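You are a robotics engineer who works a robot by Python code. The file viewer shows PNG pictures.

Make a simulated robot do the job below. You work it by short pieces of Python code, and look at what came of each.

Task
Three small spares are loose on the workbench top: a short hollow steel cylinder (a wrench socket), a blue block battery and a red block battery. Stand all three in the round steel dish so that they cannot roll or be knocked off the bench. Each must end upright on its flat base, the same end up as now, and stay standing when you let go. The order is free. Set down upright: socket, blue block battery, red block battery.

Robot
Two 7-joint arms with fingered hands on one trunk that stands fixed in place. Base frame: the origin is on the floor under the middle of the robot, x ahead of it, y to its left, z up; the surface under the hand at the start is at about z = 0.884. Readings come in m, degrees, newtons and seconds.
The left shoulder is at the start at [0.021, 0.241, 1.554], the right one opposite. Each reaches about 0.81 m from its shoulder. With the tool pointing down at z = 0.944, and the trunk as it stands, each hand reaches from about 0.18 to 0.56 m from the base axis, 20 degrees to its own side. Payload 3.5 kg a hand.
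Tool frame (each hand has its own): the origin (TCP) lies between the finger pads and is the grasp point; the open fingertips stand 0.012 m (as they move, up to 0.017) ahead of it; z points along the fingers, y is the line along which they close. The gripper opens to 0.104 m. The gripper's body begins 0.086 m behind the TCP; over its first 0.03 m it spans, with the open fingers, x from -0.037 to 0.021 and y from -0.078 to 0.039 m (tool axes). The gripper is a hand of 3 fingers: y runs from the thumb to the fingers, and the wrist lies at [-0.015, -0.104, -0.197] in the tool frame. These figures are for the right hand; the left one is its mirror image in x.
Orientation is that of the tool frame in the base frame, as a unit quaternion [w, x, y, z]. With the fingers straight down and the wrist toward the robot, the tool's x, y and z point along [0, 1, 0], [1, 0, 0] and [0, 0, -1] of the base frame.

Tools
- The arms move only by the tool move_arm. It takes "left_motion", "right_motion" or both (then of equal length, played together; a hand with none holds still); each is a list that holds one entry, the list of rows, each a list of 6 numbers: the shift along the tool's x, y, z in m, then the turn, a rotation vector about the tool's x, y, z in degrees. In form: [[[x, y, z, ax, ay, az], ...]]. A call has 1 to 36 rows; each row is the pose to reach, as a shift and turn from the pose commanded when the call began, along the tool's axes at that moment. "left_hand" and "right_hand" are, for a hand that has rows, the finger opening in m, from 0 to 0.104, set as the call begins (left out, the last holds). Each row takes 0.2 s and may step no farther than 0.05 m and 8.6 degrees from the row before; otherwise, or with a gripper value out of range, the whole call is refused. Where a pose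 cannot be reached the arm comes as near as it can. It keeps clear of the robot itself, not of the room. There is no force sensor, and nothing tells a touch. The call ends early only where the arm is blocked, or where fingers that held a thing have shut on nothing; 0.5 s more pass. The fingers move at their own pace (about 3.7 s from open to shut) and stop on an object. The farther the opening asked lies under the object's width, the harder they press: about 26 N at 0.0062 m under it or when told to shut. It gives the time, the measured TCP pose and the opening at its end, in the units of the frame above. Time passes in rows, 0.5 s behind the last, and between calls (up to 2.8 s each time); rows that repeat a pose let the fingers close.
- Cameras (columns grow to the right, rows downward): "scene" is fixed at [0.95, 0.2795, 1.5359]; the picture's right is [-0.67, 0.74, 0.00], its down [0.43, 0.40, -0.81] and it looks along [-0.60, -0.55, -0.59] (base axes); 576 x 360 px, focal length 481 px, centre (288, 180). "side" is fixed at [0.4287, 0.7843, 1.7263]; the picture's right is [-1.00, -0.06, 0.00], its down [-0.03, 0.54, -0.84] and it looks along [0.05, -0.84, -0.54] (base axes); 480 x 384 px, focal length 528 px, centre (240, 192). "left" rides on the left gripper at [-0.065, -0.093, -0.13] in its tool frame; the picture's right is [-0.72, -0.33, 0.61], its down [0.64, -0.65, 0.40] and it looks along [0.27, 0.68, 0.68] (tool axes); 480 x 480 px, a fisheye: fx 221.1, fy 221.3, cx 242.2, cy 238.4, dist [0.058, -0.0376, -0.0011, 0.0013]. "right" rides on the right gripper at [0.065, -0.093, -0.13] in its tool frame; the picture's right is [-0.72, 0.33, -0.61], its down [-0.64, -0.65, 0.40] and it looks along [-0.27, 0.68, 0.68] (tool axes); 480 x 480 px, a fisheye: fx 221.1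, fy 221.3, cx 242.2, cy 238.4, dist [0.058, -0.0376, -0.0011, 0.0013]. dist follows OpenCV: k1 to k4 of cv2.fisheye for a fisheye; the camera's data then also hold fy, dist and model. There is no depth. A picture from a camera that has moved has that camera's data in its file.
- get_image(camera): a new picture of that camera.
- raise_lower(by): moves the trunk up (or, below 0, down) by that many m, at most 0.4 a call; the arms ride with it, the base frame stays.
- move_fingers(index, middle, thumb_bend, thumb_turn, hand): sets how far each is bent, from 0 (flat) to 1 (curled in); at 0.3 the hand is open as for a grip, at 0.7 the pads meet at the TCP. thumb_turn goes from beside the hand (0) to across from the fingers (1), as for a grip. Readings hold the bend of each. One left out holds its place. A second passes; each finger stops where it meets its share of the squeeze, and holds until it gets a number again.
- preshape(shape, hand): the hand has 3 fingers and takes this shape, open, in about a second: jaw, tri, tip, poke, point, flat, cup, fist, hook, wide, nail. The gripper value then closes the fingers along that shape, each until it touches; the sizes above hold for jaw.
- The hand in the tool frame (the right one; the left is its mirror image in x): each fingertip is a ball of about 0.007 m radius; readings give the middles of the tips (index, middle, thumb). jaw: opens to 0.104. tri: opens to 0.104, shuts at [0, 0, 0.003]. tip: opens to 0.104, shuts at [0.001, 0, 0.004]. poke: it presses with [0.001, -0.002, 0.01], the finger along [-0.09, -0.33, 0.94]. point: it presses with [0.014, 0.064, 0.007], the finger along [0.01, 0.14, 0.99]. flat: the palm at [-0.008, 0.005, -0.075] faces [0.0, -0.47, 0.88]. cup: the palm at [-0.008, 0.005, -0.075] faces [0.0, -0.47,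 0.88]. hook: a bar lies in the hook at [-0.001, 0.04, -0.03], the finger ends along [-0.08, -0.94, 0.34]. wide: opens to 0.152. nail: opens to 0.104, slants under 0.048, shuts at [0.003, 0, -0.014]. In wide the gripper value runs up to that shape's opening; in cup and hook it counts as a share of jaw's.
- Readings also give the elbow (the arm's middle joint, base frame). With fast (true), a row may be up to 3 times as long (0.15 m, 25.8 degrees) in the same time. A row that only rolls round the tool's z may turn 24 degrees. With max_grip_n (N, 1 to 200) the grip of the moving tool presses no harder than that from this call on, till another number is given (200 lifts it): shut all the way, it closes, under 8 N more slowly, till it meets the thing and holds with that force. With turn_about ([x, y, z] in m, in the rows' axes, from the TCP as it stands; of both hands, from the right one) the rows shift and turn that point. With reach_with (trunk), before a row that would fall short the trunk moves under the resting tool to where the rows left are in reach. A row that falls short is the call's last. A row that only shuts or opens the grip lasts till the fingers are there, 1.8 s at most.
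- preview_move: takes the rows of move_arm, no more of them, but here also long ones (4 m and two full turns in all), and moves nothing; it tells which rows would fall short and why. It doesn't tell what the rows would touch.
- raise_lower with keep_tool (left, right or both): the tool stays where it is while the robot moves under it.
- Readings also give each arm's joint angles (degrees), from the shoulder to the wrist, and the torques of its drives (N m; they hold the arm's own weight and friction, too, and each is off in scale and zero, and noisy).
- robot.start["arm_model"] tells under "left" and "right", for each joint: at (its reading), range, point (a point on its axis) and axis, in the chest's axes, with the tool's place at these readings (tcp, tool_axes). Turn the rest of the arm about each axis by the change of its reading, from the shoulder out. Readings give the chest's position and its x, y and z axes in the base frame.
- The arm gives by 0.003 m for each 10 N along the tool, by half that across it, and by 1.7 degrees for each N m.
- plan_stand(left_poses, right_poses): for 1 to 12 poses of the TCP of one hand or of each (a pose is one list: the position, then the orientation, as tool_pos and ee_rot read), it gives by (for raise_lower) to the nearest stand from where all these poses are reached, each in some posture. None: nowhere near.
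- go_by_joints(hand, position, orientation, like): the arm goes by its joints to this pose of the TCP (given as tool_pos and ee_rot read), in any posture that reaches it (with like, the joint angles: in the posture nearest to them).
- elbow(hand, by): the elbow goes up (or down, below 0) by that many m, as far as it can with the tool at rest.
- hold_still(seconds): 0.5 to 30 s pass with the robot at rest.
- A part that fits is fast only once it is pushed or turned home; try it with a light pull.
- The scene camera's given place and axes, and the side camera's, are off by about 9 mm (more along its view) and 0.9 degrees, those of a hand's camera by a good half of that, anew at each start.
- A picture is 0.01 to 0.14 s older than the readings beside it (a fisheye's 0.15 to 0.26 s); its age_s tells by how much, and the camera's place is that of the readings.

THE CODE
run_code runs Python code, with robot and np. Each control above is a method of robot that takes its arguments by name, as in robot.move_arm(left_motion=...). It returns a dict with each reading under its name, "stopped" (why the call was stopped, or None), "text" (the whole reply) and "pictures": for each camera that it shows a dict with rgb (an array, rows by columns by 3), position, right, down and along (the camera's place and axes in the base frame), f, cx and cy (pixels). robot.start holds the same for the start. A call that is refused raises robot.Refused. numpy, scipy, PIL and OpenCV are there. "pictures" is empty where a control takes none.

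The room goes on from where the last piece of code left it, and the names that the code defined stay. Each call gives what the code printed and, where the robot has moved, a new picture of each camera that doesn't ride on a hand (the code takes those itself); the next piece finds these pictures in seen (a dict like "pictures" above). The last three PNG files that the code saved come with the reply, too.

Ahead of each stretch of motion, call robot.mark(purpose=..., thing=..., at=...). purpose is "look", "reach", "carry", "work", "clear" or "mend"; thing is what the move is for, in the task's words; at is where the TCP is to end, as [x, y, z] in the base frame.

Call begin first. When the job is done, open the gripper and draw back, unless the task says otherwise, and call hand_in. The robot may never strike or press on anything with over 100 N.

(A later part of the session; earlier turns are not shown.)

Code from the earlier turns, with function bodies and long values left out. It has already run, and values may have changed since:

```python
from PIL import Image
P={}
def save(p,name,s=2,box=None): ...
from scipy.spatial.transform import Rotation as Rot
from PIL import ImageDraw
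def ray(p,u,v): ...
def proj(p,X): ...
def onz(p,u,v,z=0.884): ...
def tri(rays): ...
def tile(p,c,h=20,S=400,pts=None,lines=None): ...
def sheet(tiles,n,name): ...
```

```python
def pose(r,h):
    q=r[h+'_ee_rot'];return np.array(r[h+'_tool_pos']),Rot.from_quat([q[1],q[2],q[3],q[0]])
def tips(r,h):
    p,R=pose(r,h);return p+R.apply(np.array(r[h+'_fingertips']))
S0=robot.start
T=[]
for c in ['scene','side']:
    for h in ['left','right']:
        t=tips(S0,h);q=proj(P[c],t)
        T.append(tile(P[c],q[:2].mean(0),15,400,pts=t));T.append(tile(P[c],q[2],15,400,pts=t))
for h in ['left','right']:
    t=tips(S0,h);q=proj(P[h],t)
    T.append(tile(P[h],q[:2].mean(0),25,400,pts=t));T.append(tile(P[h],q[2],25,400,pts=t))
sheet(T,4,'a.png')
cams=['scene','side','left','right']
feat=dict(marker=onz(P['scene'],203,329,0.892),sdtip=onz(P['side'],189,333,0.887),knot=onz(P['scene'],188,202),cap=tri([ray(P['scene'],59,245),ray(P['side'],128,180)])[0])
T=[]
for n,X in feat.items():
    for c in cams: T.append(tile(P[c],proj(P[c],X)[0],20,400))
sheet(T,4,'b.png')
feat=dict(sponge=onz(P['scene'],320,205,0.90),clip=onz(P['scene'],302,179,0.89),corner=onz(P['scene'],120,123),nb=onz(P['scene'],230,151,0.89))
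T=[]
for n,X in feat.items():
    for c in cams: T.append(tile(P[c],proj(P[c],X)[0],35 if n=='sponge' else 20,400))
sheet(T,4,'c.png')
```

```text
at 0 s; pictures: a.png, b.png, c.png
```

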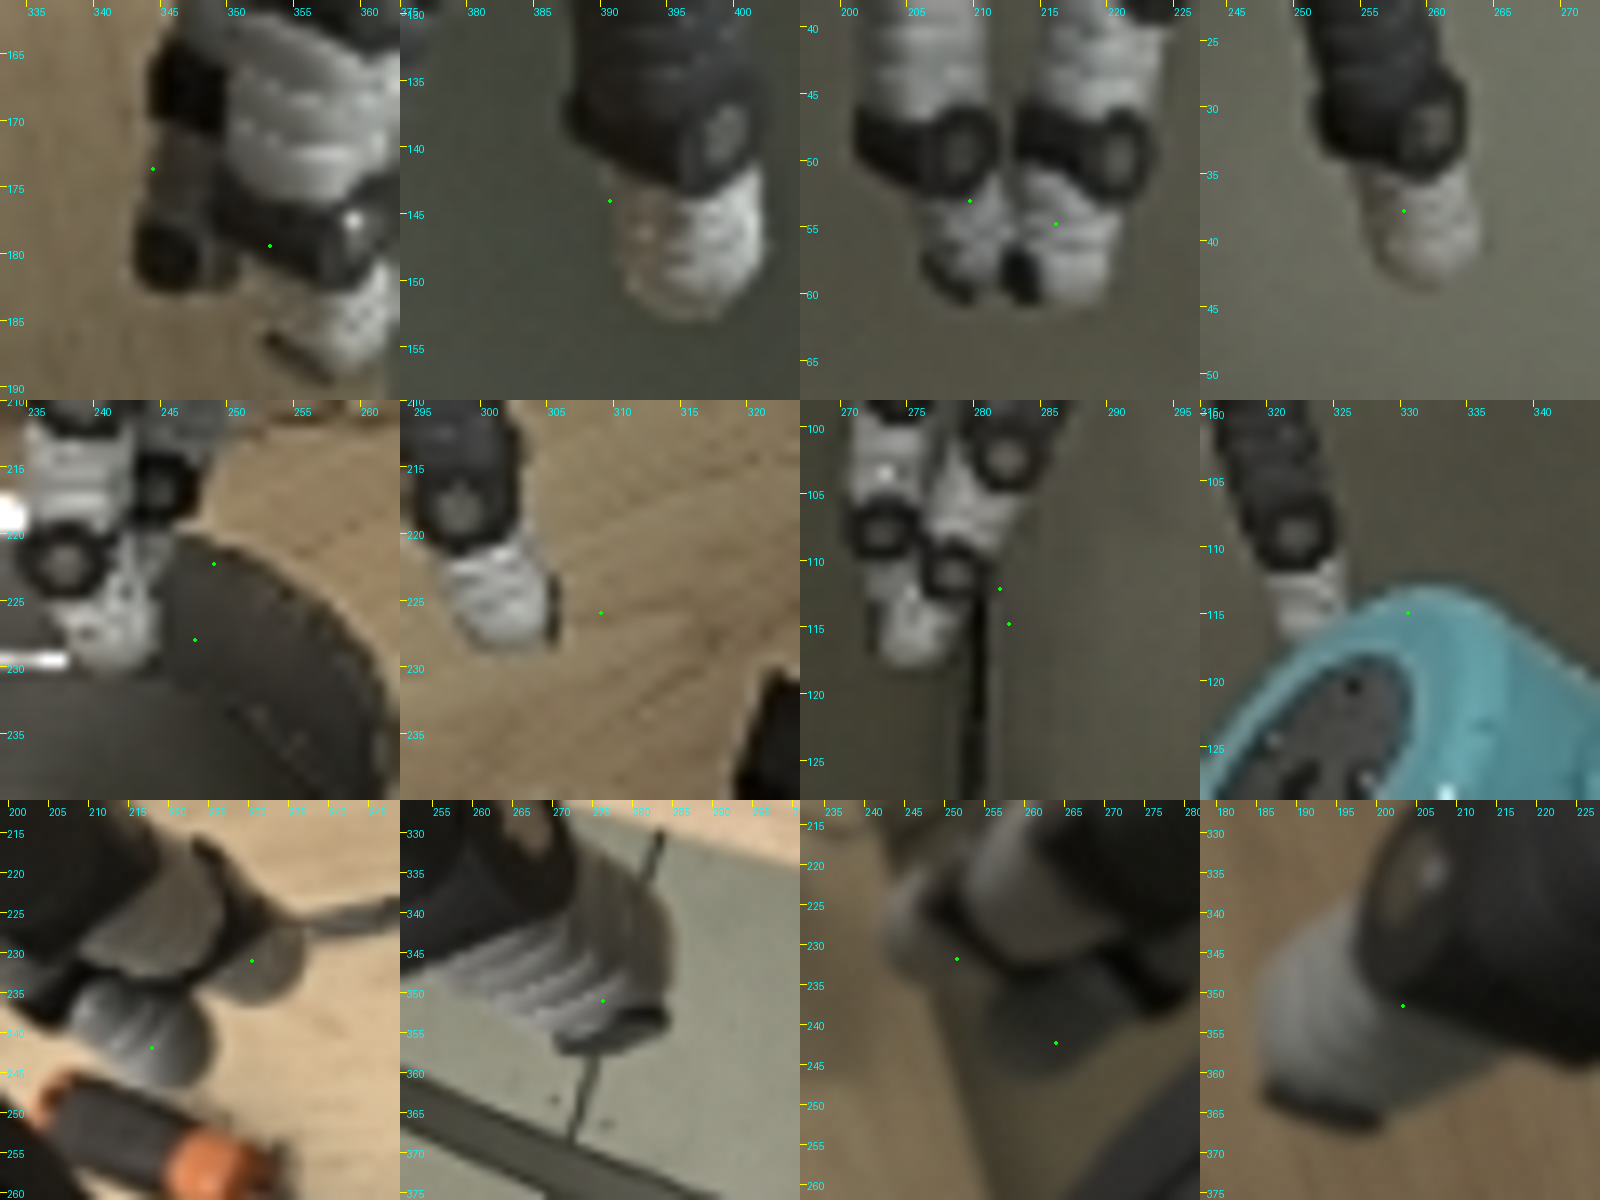

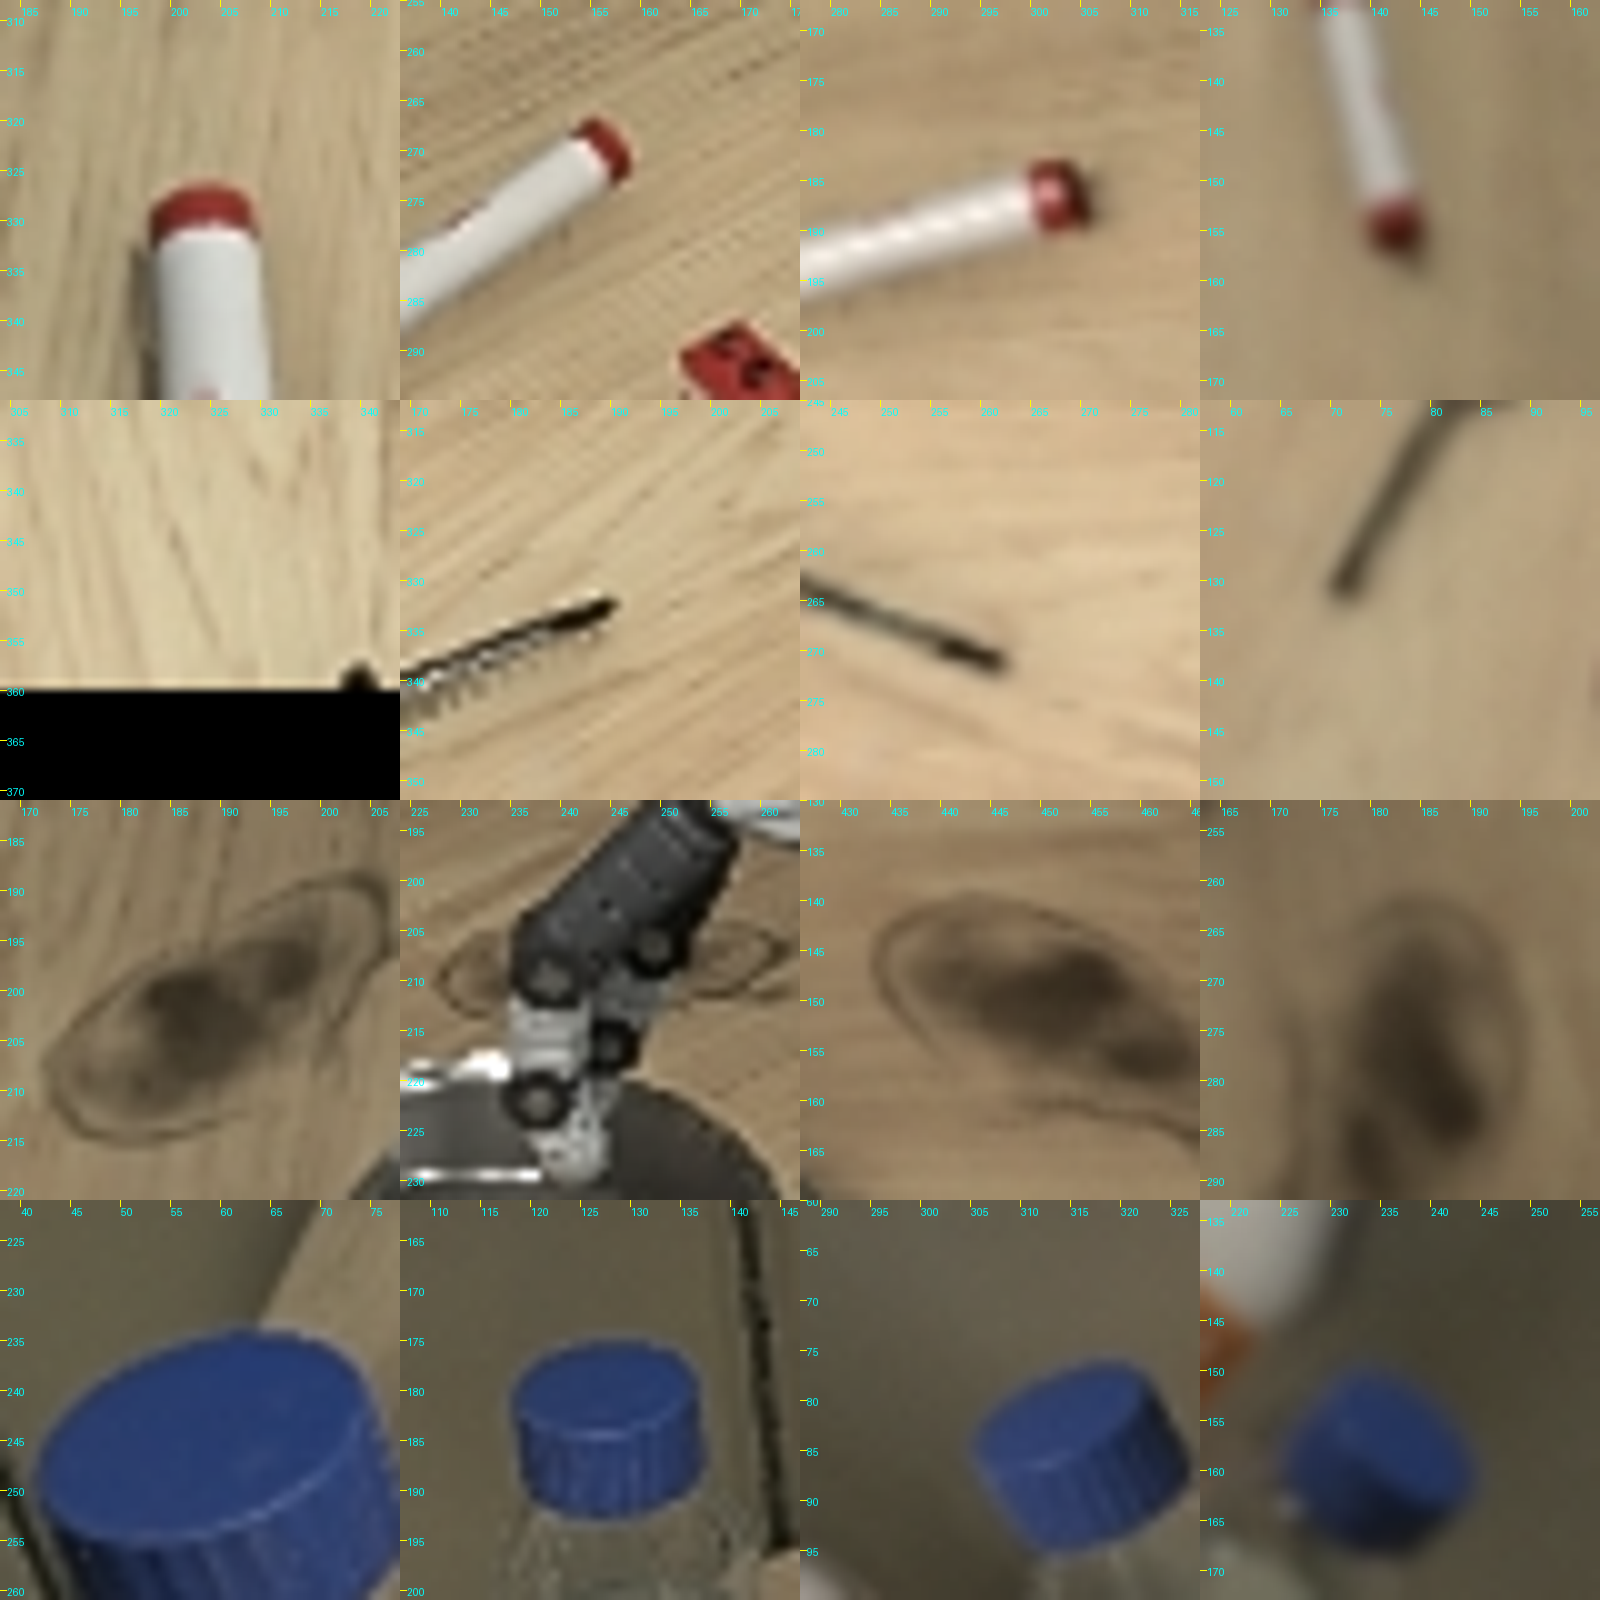

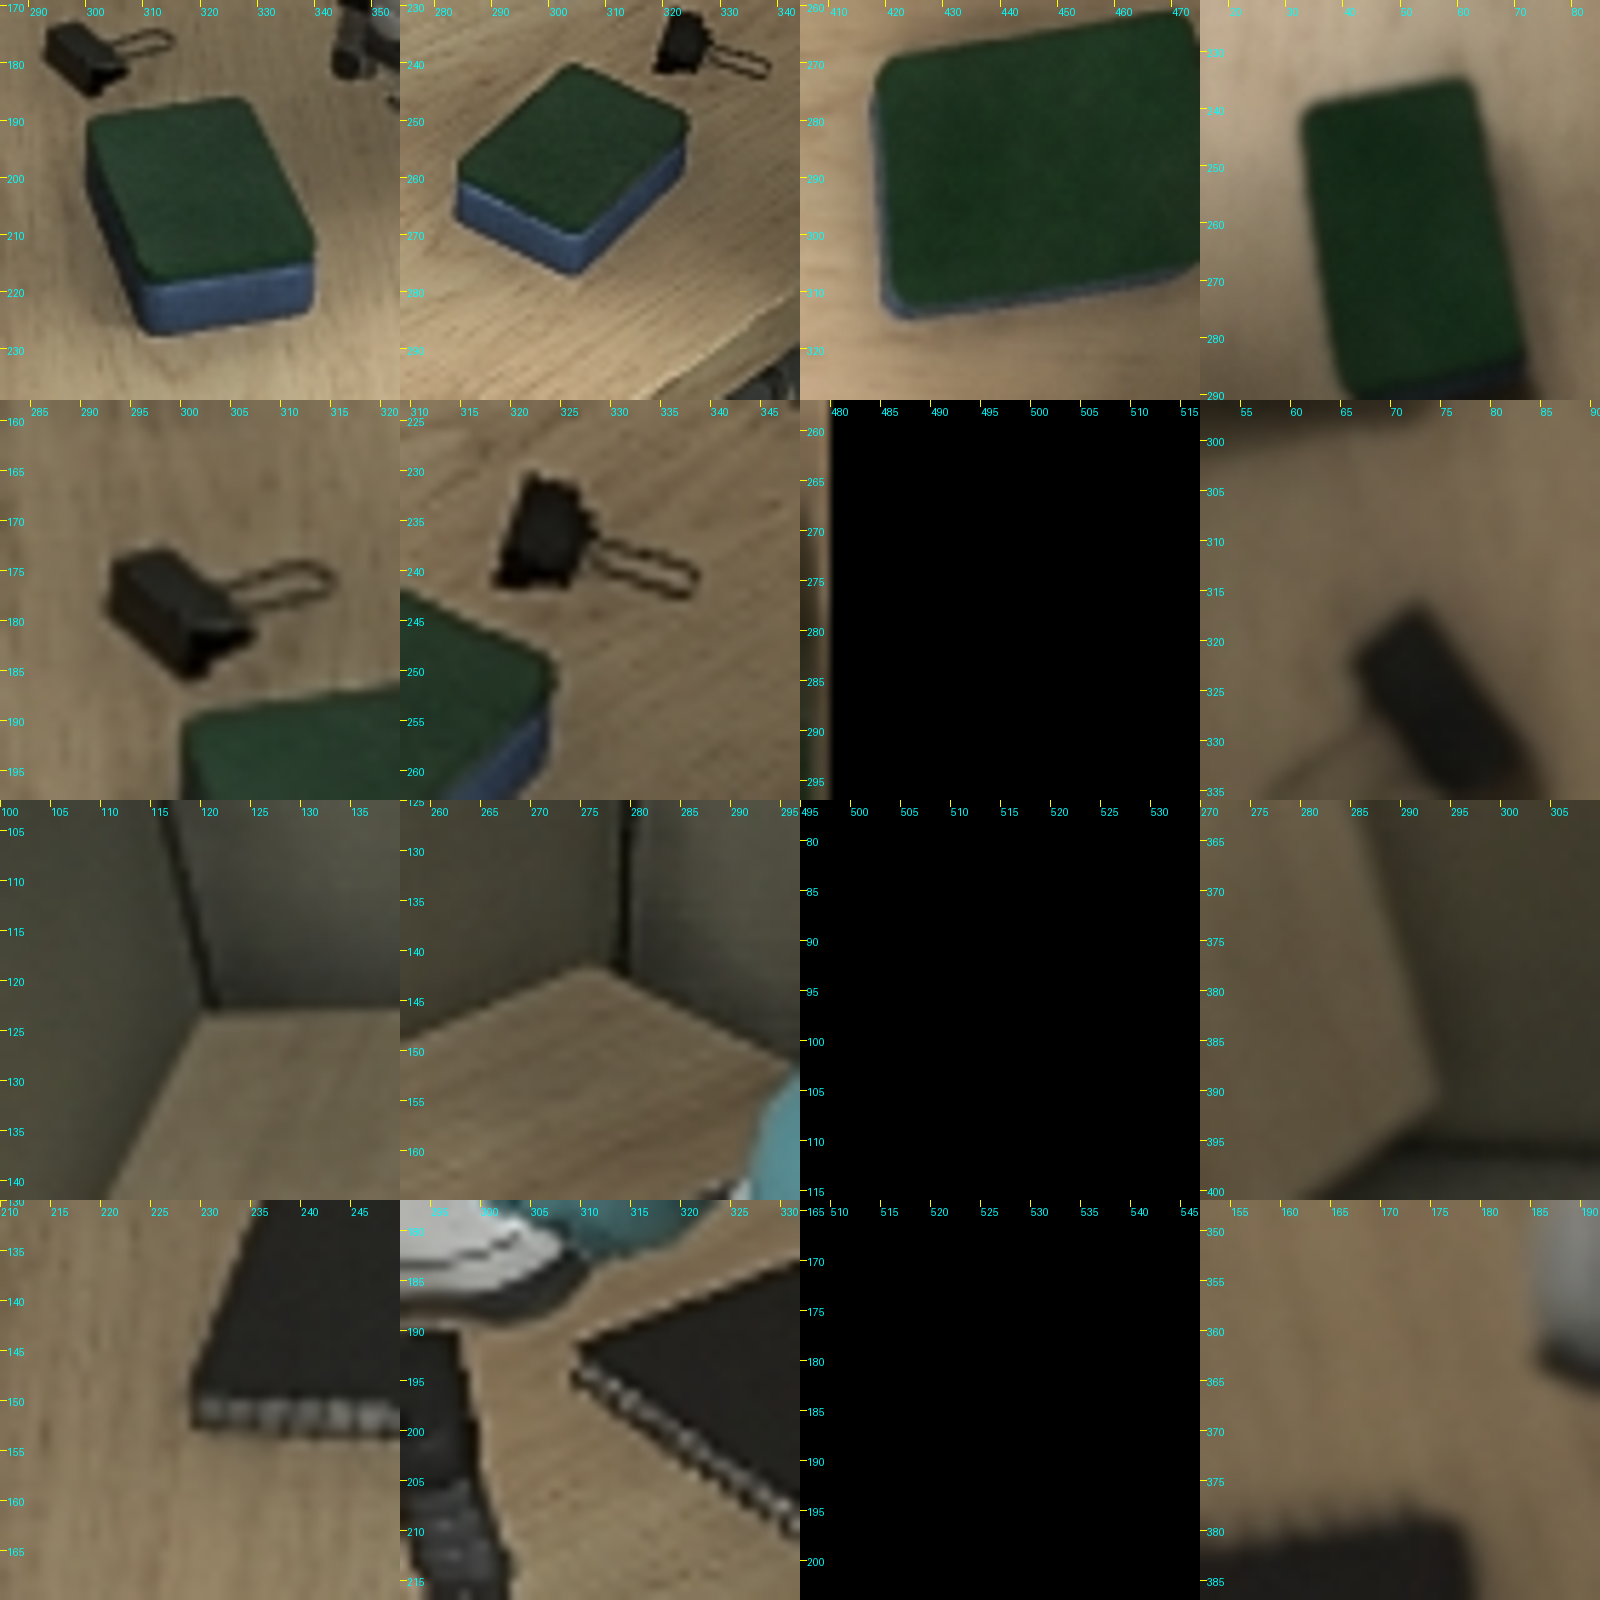

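```python
from scipy.optimize import least_squares
V={c:(c,P[c]) for c in cams}   # view -> (camera, picture)
def corr(p,x):
    A=np.c_[p['right'],p['down'],p['along']];A=Rot.from_matrix(A).as_matrix()
    B=A@Rot.from_rotvec(x[3:]).as_matrix();q=dict(p)
    q['position']=np.array(p['position'])+A@x[:3];q['right'],q['down'],q['along']=B.T
    return q
tl,tr=tips(S0,'left'),tips(S0,'right')
known=[('scene',tl[2],(396.5,147.5),1),('scene',tl[1],(357.5,184.5),1),('scene',tr[0],(216.8,57.3),1),('scene',tr[1],(210,56.5),1),('scene',tr[2],(259.7,39.7),1),
('side',tl[1],(241.5,226.8),1),('side',tl[2],(302,225.3),1),('side',tr[0],(275.3,115),1),('side',tr[2],(323,114),1),
('left',tl[1],(230.5,230.5),2),('left',tl[0],(217.8,241),2),('left',tl[2],(275,348),3),('right',tr[1],(250,231.5),2.5),('right',tr[0],(263,239.5),2.5),('right',tr[2],(197,352),4)]
print(proj(P['left'],tl),proj(P['right'],tr),proj(P['side'],tr),proj(P['scene'],tr))
LM=dict(
dish=dict(scene=(239.8,239.7),side=(233.3,244.5),left=(395.8,197.7),right=(128,221.2)),
spot=dict(scene=(243.8,272.8),side=(213.4,261.7)),
marker=dict(scene=(202.4,330),side=(156.2,270.3),left=(302.8,186.6),right=(142.4,154.8)),
sd=dict(scene=(339.8,357.8),side=(190.6,332.2),left=(262.3,271.4),right=(71.3,131.7)),
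k1=dict(scene=(186,200),left=(455,147.5),right=(188,283)),
k2=dict(scene=(197,197.5),left=(460,155.5),right=(179.5,287)),
cap=dict(scene=(58,244.5),side=(127.5,179.6),left=(313.7,81.5),right=(237.5,156)),
corner=dict(scene=(120,123.3),side=(275.8,141.3),right=(294,390.3)),
nb=dict(scene=(229,149.5),side=(309.3,191.5),right=(178,378.3)),
bB=dict(scene=(340.6,273),side=(241.5,292.8),left=(309.5,281)),
bS=dict(scene=(347,270.3),side=(247.2,294.5),left=(310.7,289.5)),
rB=dict(scene=(280.5,332.3),side=(171.7,292.2),left=(268.9,226.2)),
rS=dict(scene=(271.9,332.6),side=(168.8,289.1),left=(270.6,220.8)),
sock=dict(scene=(118.2,173.5),side=(226.5,169.2)),
clip=dict(scene=(315,176),side=(338.6,241.2)))
ontable=['spot','k1','k2','corner']
def BA(verbose=True):
    global CX,C,X3,ZT
    names=list(LM)
    X0=[tri([ray(V[v][1],*uv) for v,uv in LM[n].items()])[0] for n in names]
    x0=np.r_[np.zeros(24),0.884,np.ravel(X0)]
    def res(x):
        cx={c:x[6*i:6*i+6] for i,c in enumerate(cams)};r=[]
        Q={v:corr(p,cx[c]) for v,(c,p) in V.items()}
        for c in cams:
            s=np.r_[.006,.006,.01,[np.radians(.6)]*3] if c in('scene','side') else np.r_[.003,.003,.004,[np.radians(.35)]*3]
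            r+=list(cx[c]/s)
        for v,X,uv,s in known: r+=list((proj(Q[v],X)[0]-uv)/s)
        r.append((x[24]-0.884)/0.002)
        for i,n in enumerate(names):
            X=x[25+3*i:28+3*i]
            for v,uv in LM[n].items(): r+=list((proj(Q[v],X)[0]-uv)/0.6)
            if n in ontable: r.append((X[2]-x[24])/0.0003)
        return np.array(r)
    s=least_squares(res,x0,x_scale=0.01,loss='soft_l1',f_scale=2);x=s.x
    sd=np.sqrt(np.diag(np.linalg.inv(s.jac.T@s.jac)))
    CX={c:x[6*i:6*i+6] for i,c in enumerate(cams)};C={v:corr(p,CX[c]) for v,(c,p) in V.items()};ZT=x[24]
    X3={n:x[25+3*i:28+3*i] for i,n in enumerate(names)}
    if verbose:
        print('cost',s.cost,'ZT',ZT,sd[24])
        for c in cams: print(c,CX[c][:3],np.degrees(CX[c][3:]))
        for i,n in enumerate(names): print(n,X3[n],sd[25+3*i:28+3*i],{v:np.round(proj(C[v],X3[n])[0]-uv,1).tolist() for v,uv in LM[n].items()})
        print([np.round(proj(C[v],X)[0]-uv,1).tolist() for v,X,uv,s in known])
BA()
```

```text
[[230.4696 231.1576]
 [217.9665 242.0327]
 [276.4319 351.1533]] [[251.604  231.8306]
 [263.9781 242.4347]
 [203.4281 351.812 ]] [[282.6666 114.8107]
 [282.0148 112.1867]
 [330.5742 114.9419]] [[216.2161  54.8048]
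 [209.7587  53.0558]
 [258.2949  37.831 ]]
cost 73.32576539721796 ZT 0.8855196164357049 0.0015201779568983877
scene [0.001  0.0016 0.0253] [ 0.7367 -0.3733  0.3015]
side [-0.0001 -0.0009 -0.0135] [-0.1237  0.6795  0.1407]
left [-0.0002  0.0006 -0.0063] [ 0.1418 -0.1164  0.0817]
right [0.0028 0.0018 0.0035] [ 0.1004  0.0195 -0.159 ]
dish [ 0.4964 -0.266   0.8963] [0.0015 0.0016 0.0017] {'scene': [0.1, 0.5], 'side': [0.3, -0.3], 'left': [0.0, -0.4], 'right': [-0.2, -0.0]}
spot [ 0.5429 -0.2067  0.8855] [0.0017 0.0018 0.0015] {'scene': [-0.0, -0.1], 'side': [-0.0, 0.2]}
marker [ 0.6756 -0.1571  0.8952] [0.0019 0.0017 0.0019] {'scene': [0.7, 0.3], 'side': [-0.1, -0.2], 'left': [0.1, -0.5], 'right': [0.5, 0.1]}
sd [0.5691 0.0284 0.8909] [0.0018 0.0016 0.0019] {'scene': [-0.5, -0.1], 'side': [-0.4, 0.0], 'left': [0.1, 0.3], 'right': [-0.8, -0.2]}
k1 [ 0.4798 -0.4556  0.8855] [0.0017 0.0021 0.0015] {'scene': [0.1, 0.1], 'left': [-0.1, 0.3], 'right': [0.3, 0.0]}
k2 [ 0.4593 -0.444   0.8856] [0.0017 0.002  0.0015] {'scene': [-0.1, 0.4], 'left': [0.2, 0.4], 'right': [0.4, -0.0]}
cap [ 0.7769 -0.3511  1.0262] [0.0019 0.0021 0.0019] {'scene': [0.2, -0.2], 'side': [-0.5, 0.4], 'left': [-0.3, -0.4], 'right': [0.0, 0.5]}
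corner [ 0.3852 -0.8718  0.8855] [0.0023 0.0044 0.0016] {'scene': [0.1, -0.5], 'side': [0.1, -0.3], 'right': [-0.2, -0.4]}
nb [ 0.288  -0.5313  0.8946] [0.0018 0.0027 0.0025] {'scene': [-0.2, -0.1], 'side': [0.2, 0.1], 'right': [-0.1, -0.1]}
bB [ 0.4654 -0.0521  0.9326] [0.0014 0.0014 0.0016] {'scene': [-0.4, 0.1], 'side': [0.2, -0.1], 'left': [-0.2, 0.3]}
bS [ 0.4528 -0.0472  0.9326] [0.0014 0.0014 0.0016] {'scene': [0.2, 0.1], 'side': [0.2, -0.0], 'left': [0.0, -0.3]}
rB [ 0.6173 -0.0454  0.9323] [0.0017 0.0015 0.0018] {'scene': [-0.1, 0.0], 'side': [0.1, -0.0], 'left': [-0.1, 0.1]}
rS [ 0.6257 -0.0547  0.9319] [0.0017 0.0015 0.0018] {'scene': [-0.1, -0.1], 'side': [-0.2, 0.1], 'left': [0.0, 0.2]}
sock [ 0.5405 -0.6164  0.9128] [0.0023 0.0055 0.0037] {'scene': [-0.0, -0.1], 'side': [-0.0, 0.1]}
clip [ 0.225  -0.306   0.8866] [0.0024 0.0033 0.0031] {'scene': [-0.0, -0.1], 'side': [-0.0, 0.1]}
[[0.1, -0.1], [0.7, -0.4], [-0.4, 0.1], [-0.2, -0.8], [-0.2, 0.5], [-0.1, 0.0], [-0.1, -0.7], [0.5, -0.2], [0.1, 0.9], [-11.2, 11.5], [13.7, -9.6], [1.0, -1.5], [11.3, 9.6], [-14.4, -9.3], [0.5, 0.1]]
at 0 s; pictures: none, as the robot has not moved
```

```python
known=known[:9]+[('left',tl[0],(230.5,230.5),2),('left',tl[1],(217.8,241),2),('left',tl[2],(275,348),3),('right',tr[0],(250,231.5),2.5),('right',tr[1],(263,239.5),2.5),('right',tr[2],(197,352),4)]
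BA()
def circ(c,r,n=48):
    a=np.linspace(0,2*np.pi,n+1);return np.c_[c[0]+r*np.cos(a),c[1]+r*np.sin(a),np.full(n+1,c[2])]
def t2p(c,h,S,x,y): return (int(c[0]-h)+x*2*h/S,int(c[1]-h)+y*2*h/S)
rim={'scene':[t2p((238,234),50,700,*q) for q in [(77,350),(633,295),(370,140),(340,507),(150,215),(560,192),(555,445),(160,463)]],
'side':[t2p((233,240),50,700,x-700,y) for x,y in [(847,320),(1260,322),(1040,447),(920,228),(1190,226)]],
'left':[t2p((395,192),50,700,x,y-700) for x,y in [(62,1045),(636,1045),(370,790),(340,1298),(140,870),(560,880),(140,1220),(550,1215)]],
'right':[t2p((130,217),50,700,x-700,y-700) for x,y in [(810,1010),(1020,821),(1293,1080),(1070,1280),(1200,895),(870,880)]]}
def fitc(obs,x0):
    def res(x):
        r=[]
        for v,L in obs.items():
            for uv in L: r.append(np.linalg.norm(onz(C[v],*uv,x[2])[:2]-x[:2])-x[3])
        return r
    s=least_squares(res,x0,x_scale=.01);return s.x,np.std(s.fun)
RIM,e=fitc(rim,[.5,-.26,.92,.07]);print(RIM,e)
fl={'scene':[t2p((238,234),50,700,*q) for q in [(180,310),(250,268),(320,248),(450,248),(560,310),(594,375),(130,400)]],
'side':[t2p((233,240),50,700,x-700,y) for x,y in [(1000,278),(1080,276),(900,333),(1190,310)]],
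'left':[t2p((395,192),50,700,x,y-700) for x,y in [(350,892),(460,912),(127,1090),(585,1080),(200,945)]],
'right':[t2p((130,217),50,700,x-700,y-700) for x,y in [(1225,1090),(1200,1010),(836,1080),(1000,900)]]}
FL,e=fitc(fl,[.5,-.26,.89,.06]);print(FL,e)
L=[circ(RIM[:3],RIM[3]),circ(FL[:3],FL[3]),circ([*FL[:2],ZT],FL[3])]
sheet([tile(C['scene'],(238,234),50,700,lines=L),tile(C['side'],(233,240),50,700,lines=L),tile(C['left'],(395,192),50,700,lines=L),tile(C['right'],(130,217),50,700,lines=L)],2,'b.png')
def box(c,yaw,z0,z1,w=.0265,t=.0175):
    u=np.array([np.cos(yaw),np.sin(yaw)]);n=np.array([-u[1],u[0]])
    q=[c[:2]+a*u*w/2+b*n*t/2 for a,b in [(1,1),(1,-1),(-1,-1),(-1,1),(1,1)]]
    return [np.array([[*p,z] for p in q]) for z in (z0,z1)]+[np.array([[*p,z0],[*p,z1]]) for p in q[:4]]
T=[];B={}
for k in 'br':
    c=(X3[k+'B']+X3[k+'S'])/2;d=X3[k+'B']-X3[k+'S'];yaw=np.arctan2(d[1],d[0]);print(k,c,np.degrees(yaw));B[k]=(c,yaw)
    for v in cams: T.append(tile(C[v],proj(C[v],c-[0,0,.023])[0],20,400,lines=box(c,yaw,ZT,ZT+.045)))
c=X3['sock']
for v in cams: T.append(tile(C[v],proj(C[v],c-[0,0,.013])[0],20,400,lines=[circ(c,.0085),circ([*c[:2],ZT],.0085)]))
sheet(T,4,'a.png')
```

```text
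cost 18.22440203519995 ZT 0.8854339527845927 0.0014651075105555956
scene [0.0005 0.0021 0.0258] [ 0.7707 -0.3283  0.2514]
side [-0.0002 -0.0011 -0.0127] [-0.1439  0.6938  0.0744]
left [ 0.0001  0.0013 -0.0053] [ 0.1756 -0.054   0.0427]
right [0.0022 0.0019 0.0042] [ 0.0972  0.0119 -0.1731]
dish [ 0.496  -0.2659  0.896 ] [0.0014 0.0014 0.0017] {'scene': [0.1, 0.5], 'side': [0.3, -0.3], 'left': [0.1, -0.4], 'right': [-0.2, -0.0]}
spot [ 0.5425 -0.2066  0.8854] [0.0016 0.0017 0.0015] {'scene': [-0.0, -0.1], 'side': [-0.1, 0.1]}
marker [ 0.6751 -0.1572  0.8947] [0.0018 0.0015 0.0018] {'scene': [0.7, 0.3], 'side': [-0.0, -0.2], 'left': [0.1, -0.5], 'right': [0.5, 0.1]}
sd [0.5685 0.0281 0.8904] [0.0016 0.0014 0.0017] {'scene': [-0.6, -0.1], 'side': [-0.3, 0.0], 'left': [0.0, 0.4], 'right': [-0.9, -0.2]}
k1 [ 0.4795 -0.4552  0.8854] [0.0016 0.0019 0.0015] {'scene': [0.1, 0.1], 'left': [-0.1, 0.2], 'right': [0.3, 0.0]}
k2 [ 0.459  -0.4436  0.8855] [0.0016 0.0018 0.0015] {'scene': [-0.0, 0.5], 'left': [0.3, 0.4], 'right': [0.4, -0.0]}
cap [ 0.7766 -0.351   1.0256] [0.0018 0.0019 0.0018] {'scene': [0.2, -0.1], 'side': [-0.5, 0.4], 'left': [-0.3, -0.4], 'right': [0.1, 0.5]}
corner [ 0.3851 -0.8708  0.8854] [0.0023 0.0041 0.0015] {'scene': [0.1, -0.4], 'side': [0.1, -0.3], 'right': [-0.1, -0.4]}
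nb [ 0.2879 -0.5307  0.8949] [0.0017 0.0024 0.0025] {'scene': [-0.2, -0.1], 'side': [0.1, 0.1], 'right': [-0.1, -0.1]}
bB [ 0.465  -0.0523  0.9324] [0.0013 0.0012 0.0016] {'scene': [-0.4, 0.1], 'side': [0.2, -0.1], 'left': [-0.2, 0.3]}
bS [ 0.4523 -0.0474  0.9324] [0.0013 0.0012 0.0016] {'scene': [0.2, 0.1], 'side': [0.2, -0.0], 'left': [0.0, -0.3]}
rB [ 0.6168 -0.0456  0.9317] [0.0016 0.0014 0.0017] {'scene': [-0.1, 0.0], 'side': [0.1, -0.0], 'left': [-0.1, 0.1]}
rS [ 0.6252 -0.0549  0.9314] [0.0016 0.0014 0.0017] {'scene': [-0.1, -0.1], 'side': [-0.1, 0.1], 'left': [-0.0, 0.2]}
sock [ 0.5403 -0.6158  0.9127] [0.0023 0.0053 0.0036] {'scene': [-0.0, -0.1], 'side': [-0.0, 0.1]}
clip [ 0.2248 -0.3058  0.8869] [0.0024 0.0032 0.003 ] {'scene': [-0.0, -0.1], 'side': [-0.0, 0.2]}
[[0.1, -0.0], [0.7, -0.4], [-0.4, -0.0], [-0.2, -0.9], [-0.2, 0.4], [-0.2, -0.0], [-0.1, -0.6], [0.5, -0.3], [0.1, 0.8], [0.3, 0.2], [0.8, 0.4], [0.4, -1.6], [-0.6, -1.5], [-0.9, 1.4], [1.3, 0.4]]
[ 0.4964 -0.2659  0.9253  0.0744] 0.001179203070933286
[ 0.4967 -0.2654  0.8981  0.0629] 0.0007119846926606759
b [ 0.4587 -0.0498  0.9324] -21.40582297230417
r [ 0.621  -0.0502  0.9316] 132.15958357857082
at 0 s; pictures: b.png, a.png
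```

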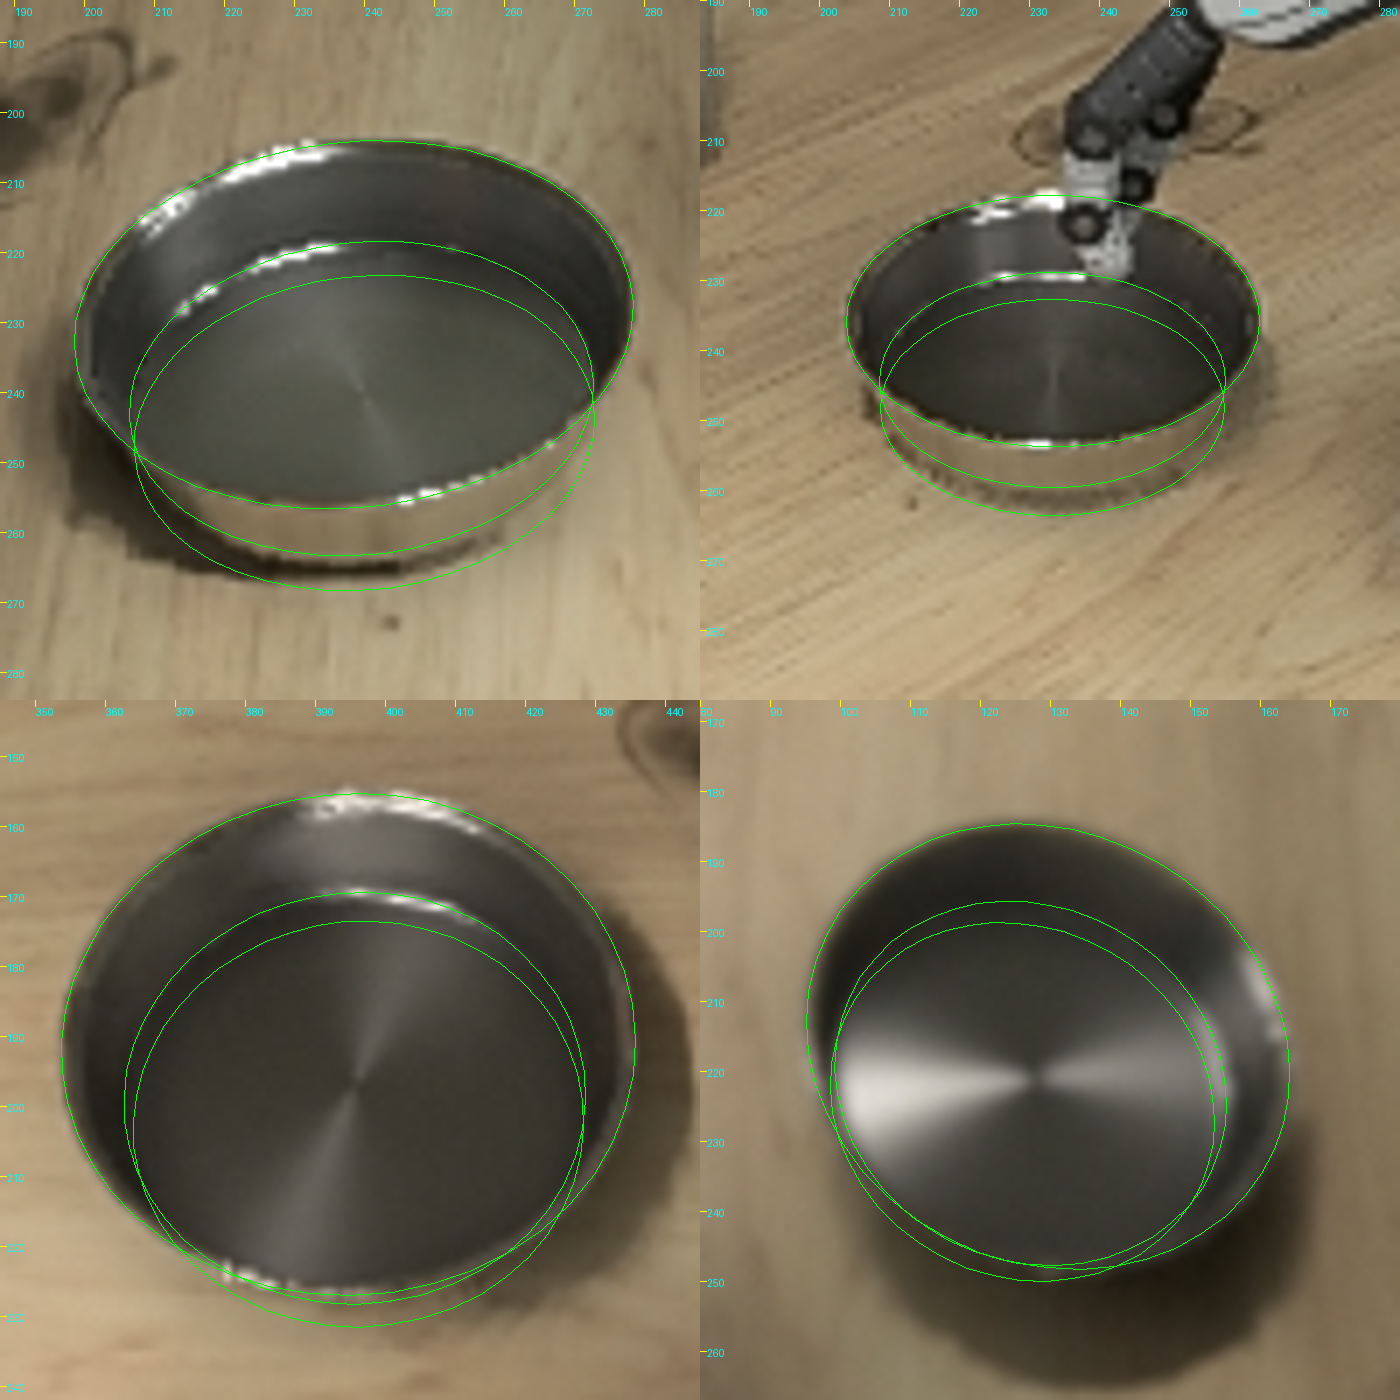

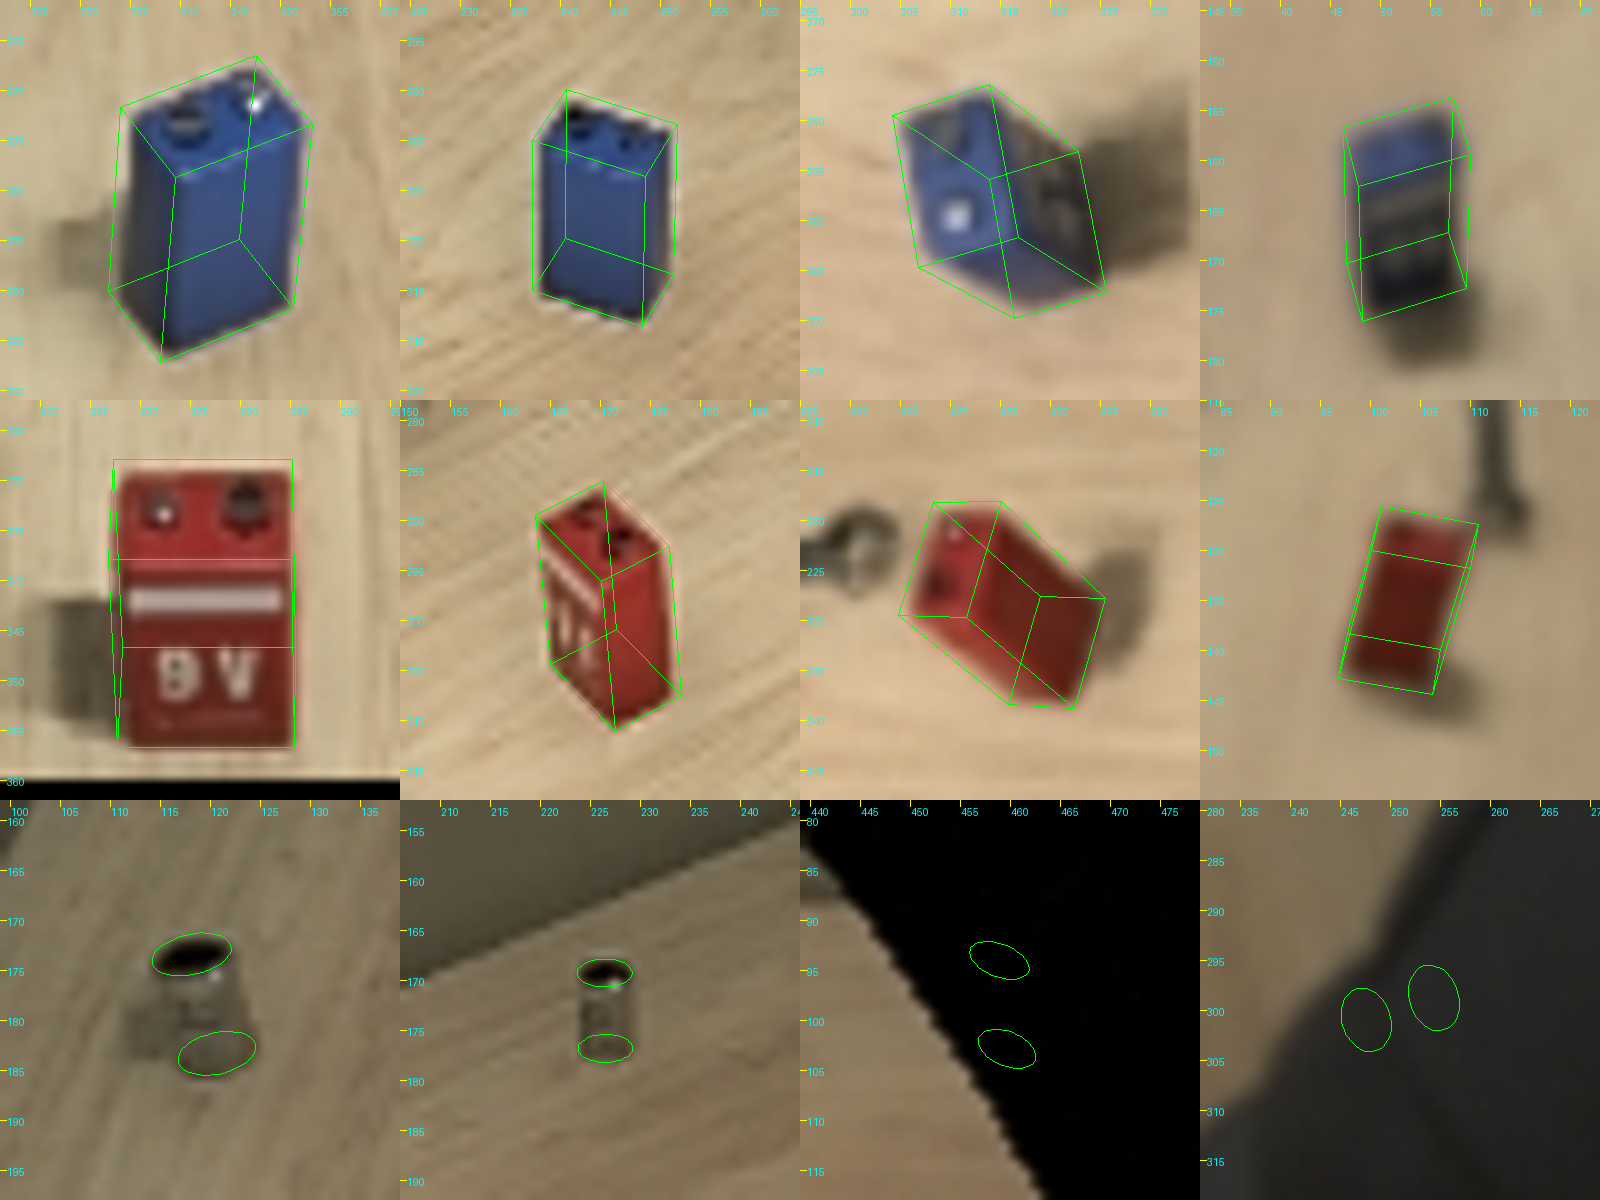

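```python
def Rdown(yaw,pitch=0):
    a=np.radians(yaw);y=np.array([np.cos(a),np.sin(a),0]);z=np.array([0,0,-1.]);x=np.cross(y,z)
    return Rot.from_matrix(np.c_[x,y,z])*Rot.from_rotvec([np.radians(pitch),0,0])
def qt(R): q=R.as_quat();return [float(q[3]),float(q[0]),float(q[1]),float(q[2])]
def PS(p,yaw): return [*map(float,p),*qt(Rdown(yaw))]
tests=dict(sock=PS([.54,-.616,.907],-36),sock0=PS([.54,-.616,.907],0),dish=PS([.496,-.266,.918],0),dish60=PS([.496,-.266,.93],60),red=PS([.621,-.05,.92],42),blue=PS([.459,-.05,.92],68.6))
for n,p in tests.items():
    r=robot.plan_stand(right_poses=[p]);print('R',n,r['text'])
print(robot.plan_stand(right_poses=list(tests.values()))['text'])
for n,p in dict(dish=PS([.496,-.24,.93],-50),red=PS([.621,-.05,.92],42),red2=PS([.621,-.05,.92],-48),blue=PS([.459,-.05,.92],-111.4),blue2=PS([.459,-.05,.92],-21.4)).items():
    r=robot.plan_stand(left_poses=[p]);print('L',n,r['text'])
sheet([tile(C['side'],(290,40),50,700),tile(C['scene'],(55,50),55,700),tile(C['right'],(340,70),80,700),tile(C['left'],(110,70),70,700)],2,'a.png')
for u,v in [(120,123.3),(110.5,142),(65,232),(342,118),(408,359)]: print(onz(C['scene'],u,v,ZT))
print('beaker',tri([ray(C['scene'],101.5,217),ray(C['side'],171.7,182)]))
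```

```text
R sock by: -0.5
R sock0 by: -0.5
R dish by: -0.2
R dish60 by: -0.3
R red by: -0.5
R blue by: -0.3
by: -0.5
L dish by: -0.5
L red by: -0.6
L red2 by: -0.6
L blue by: -0.5
L blue2 by: -0.3
[ 0.3866 -0.8688  0.8854]
[ 0.4578 -0.798   0.8854]
[ 0.7054 -0.5511  0.8854]
[-0.0443 -0.4325  0.8854]
[0.4985 0.1035 0.8854]
beaker (array([ 0.6758, -0.4234,  0.978 ]), [0.001055715604604953, 0.001055715604605265])
at 0 s; pictures: scene, side, a.png
```

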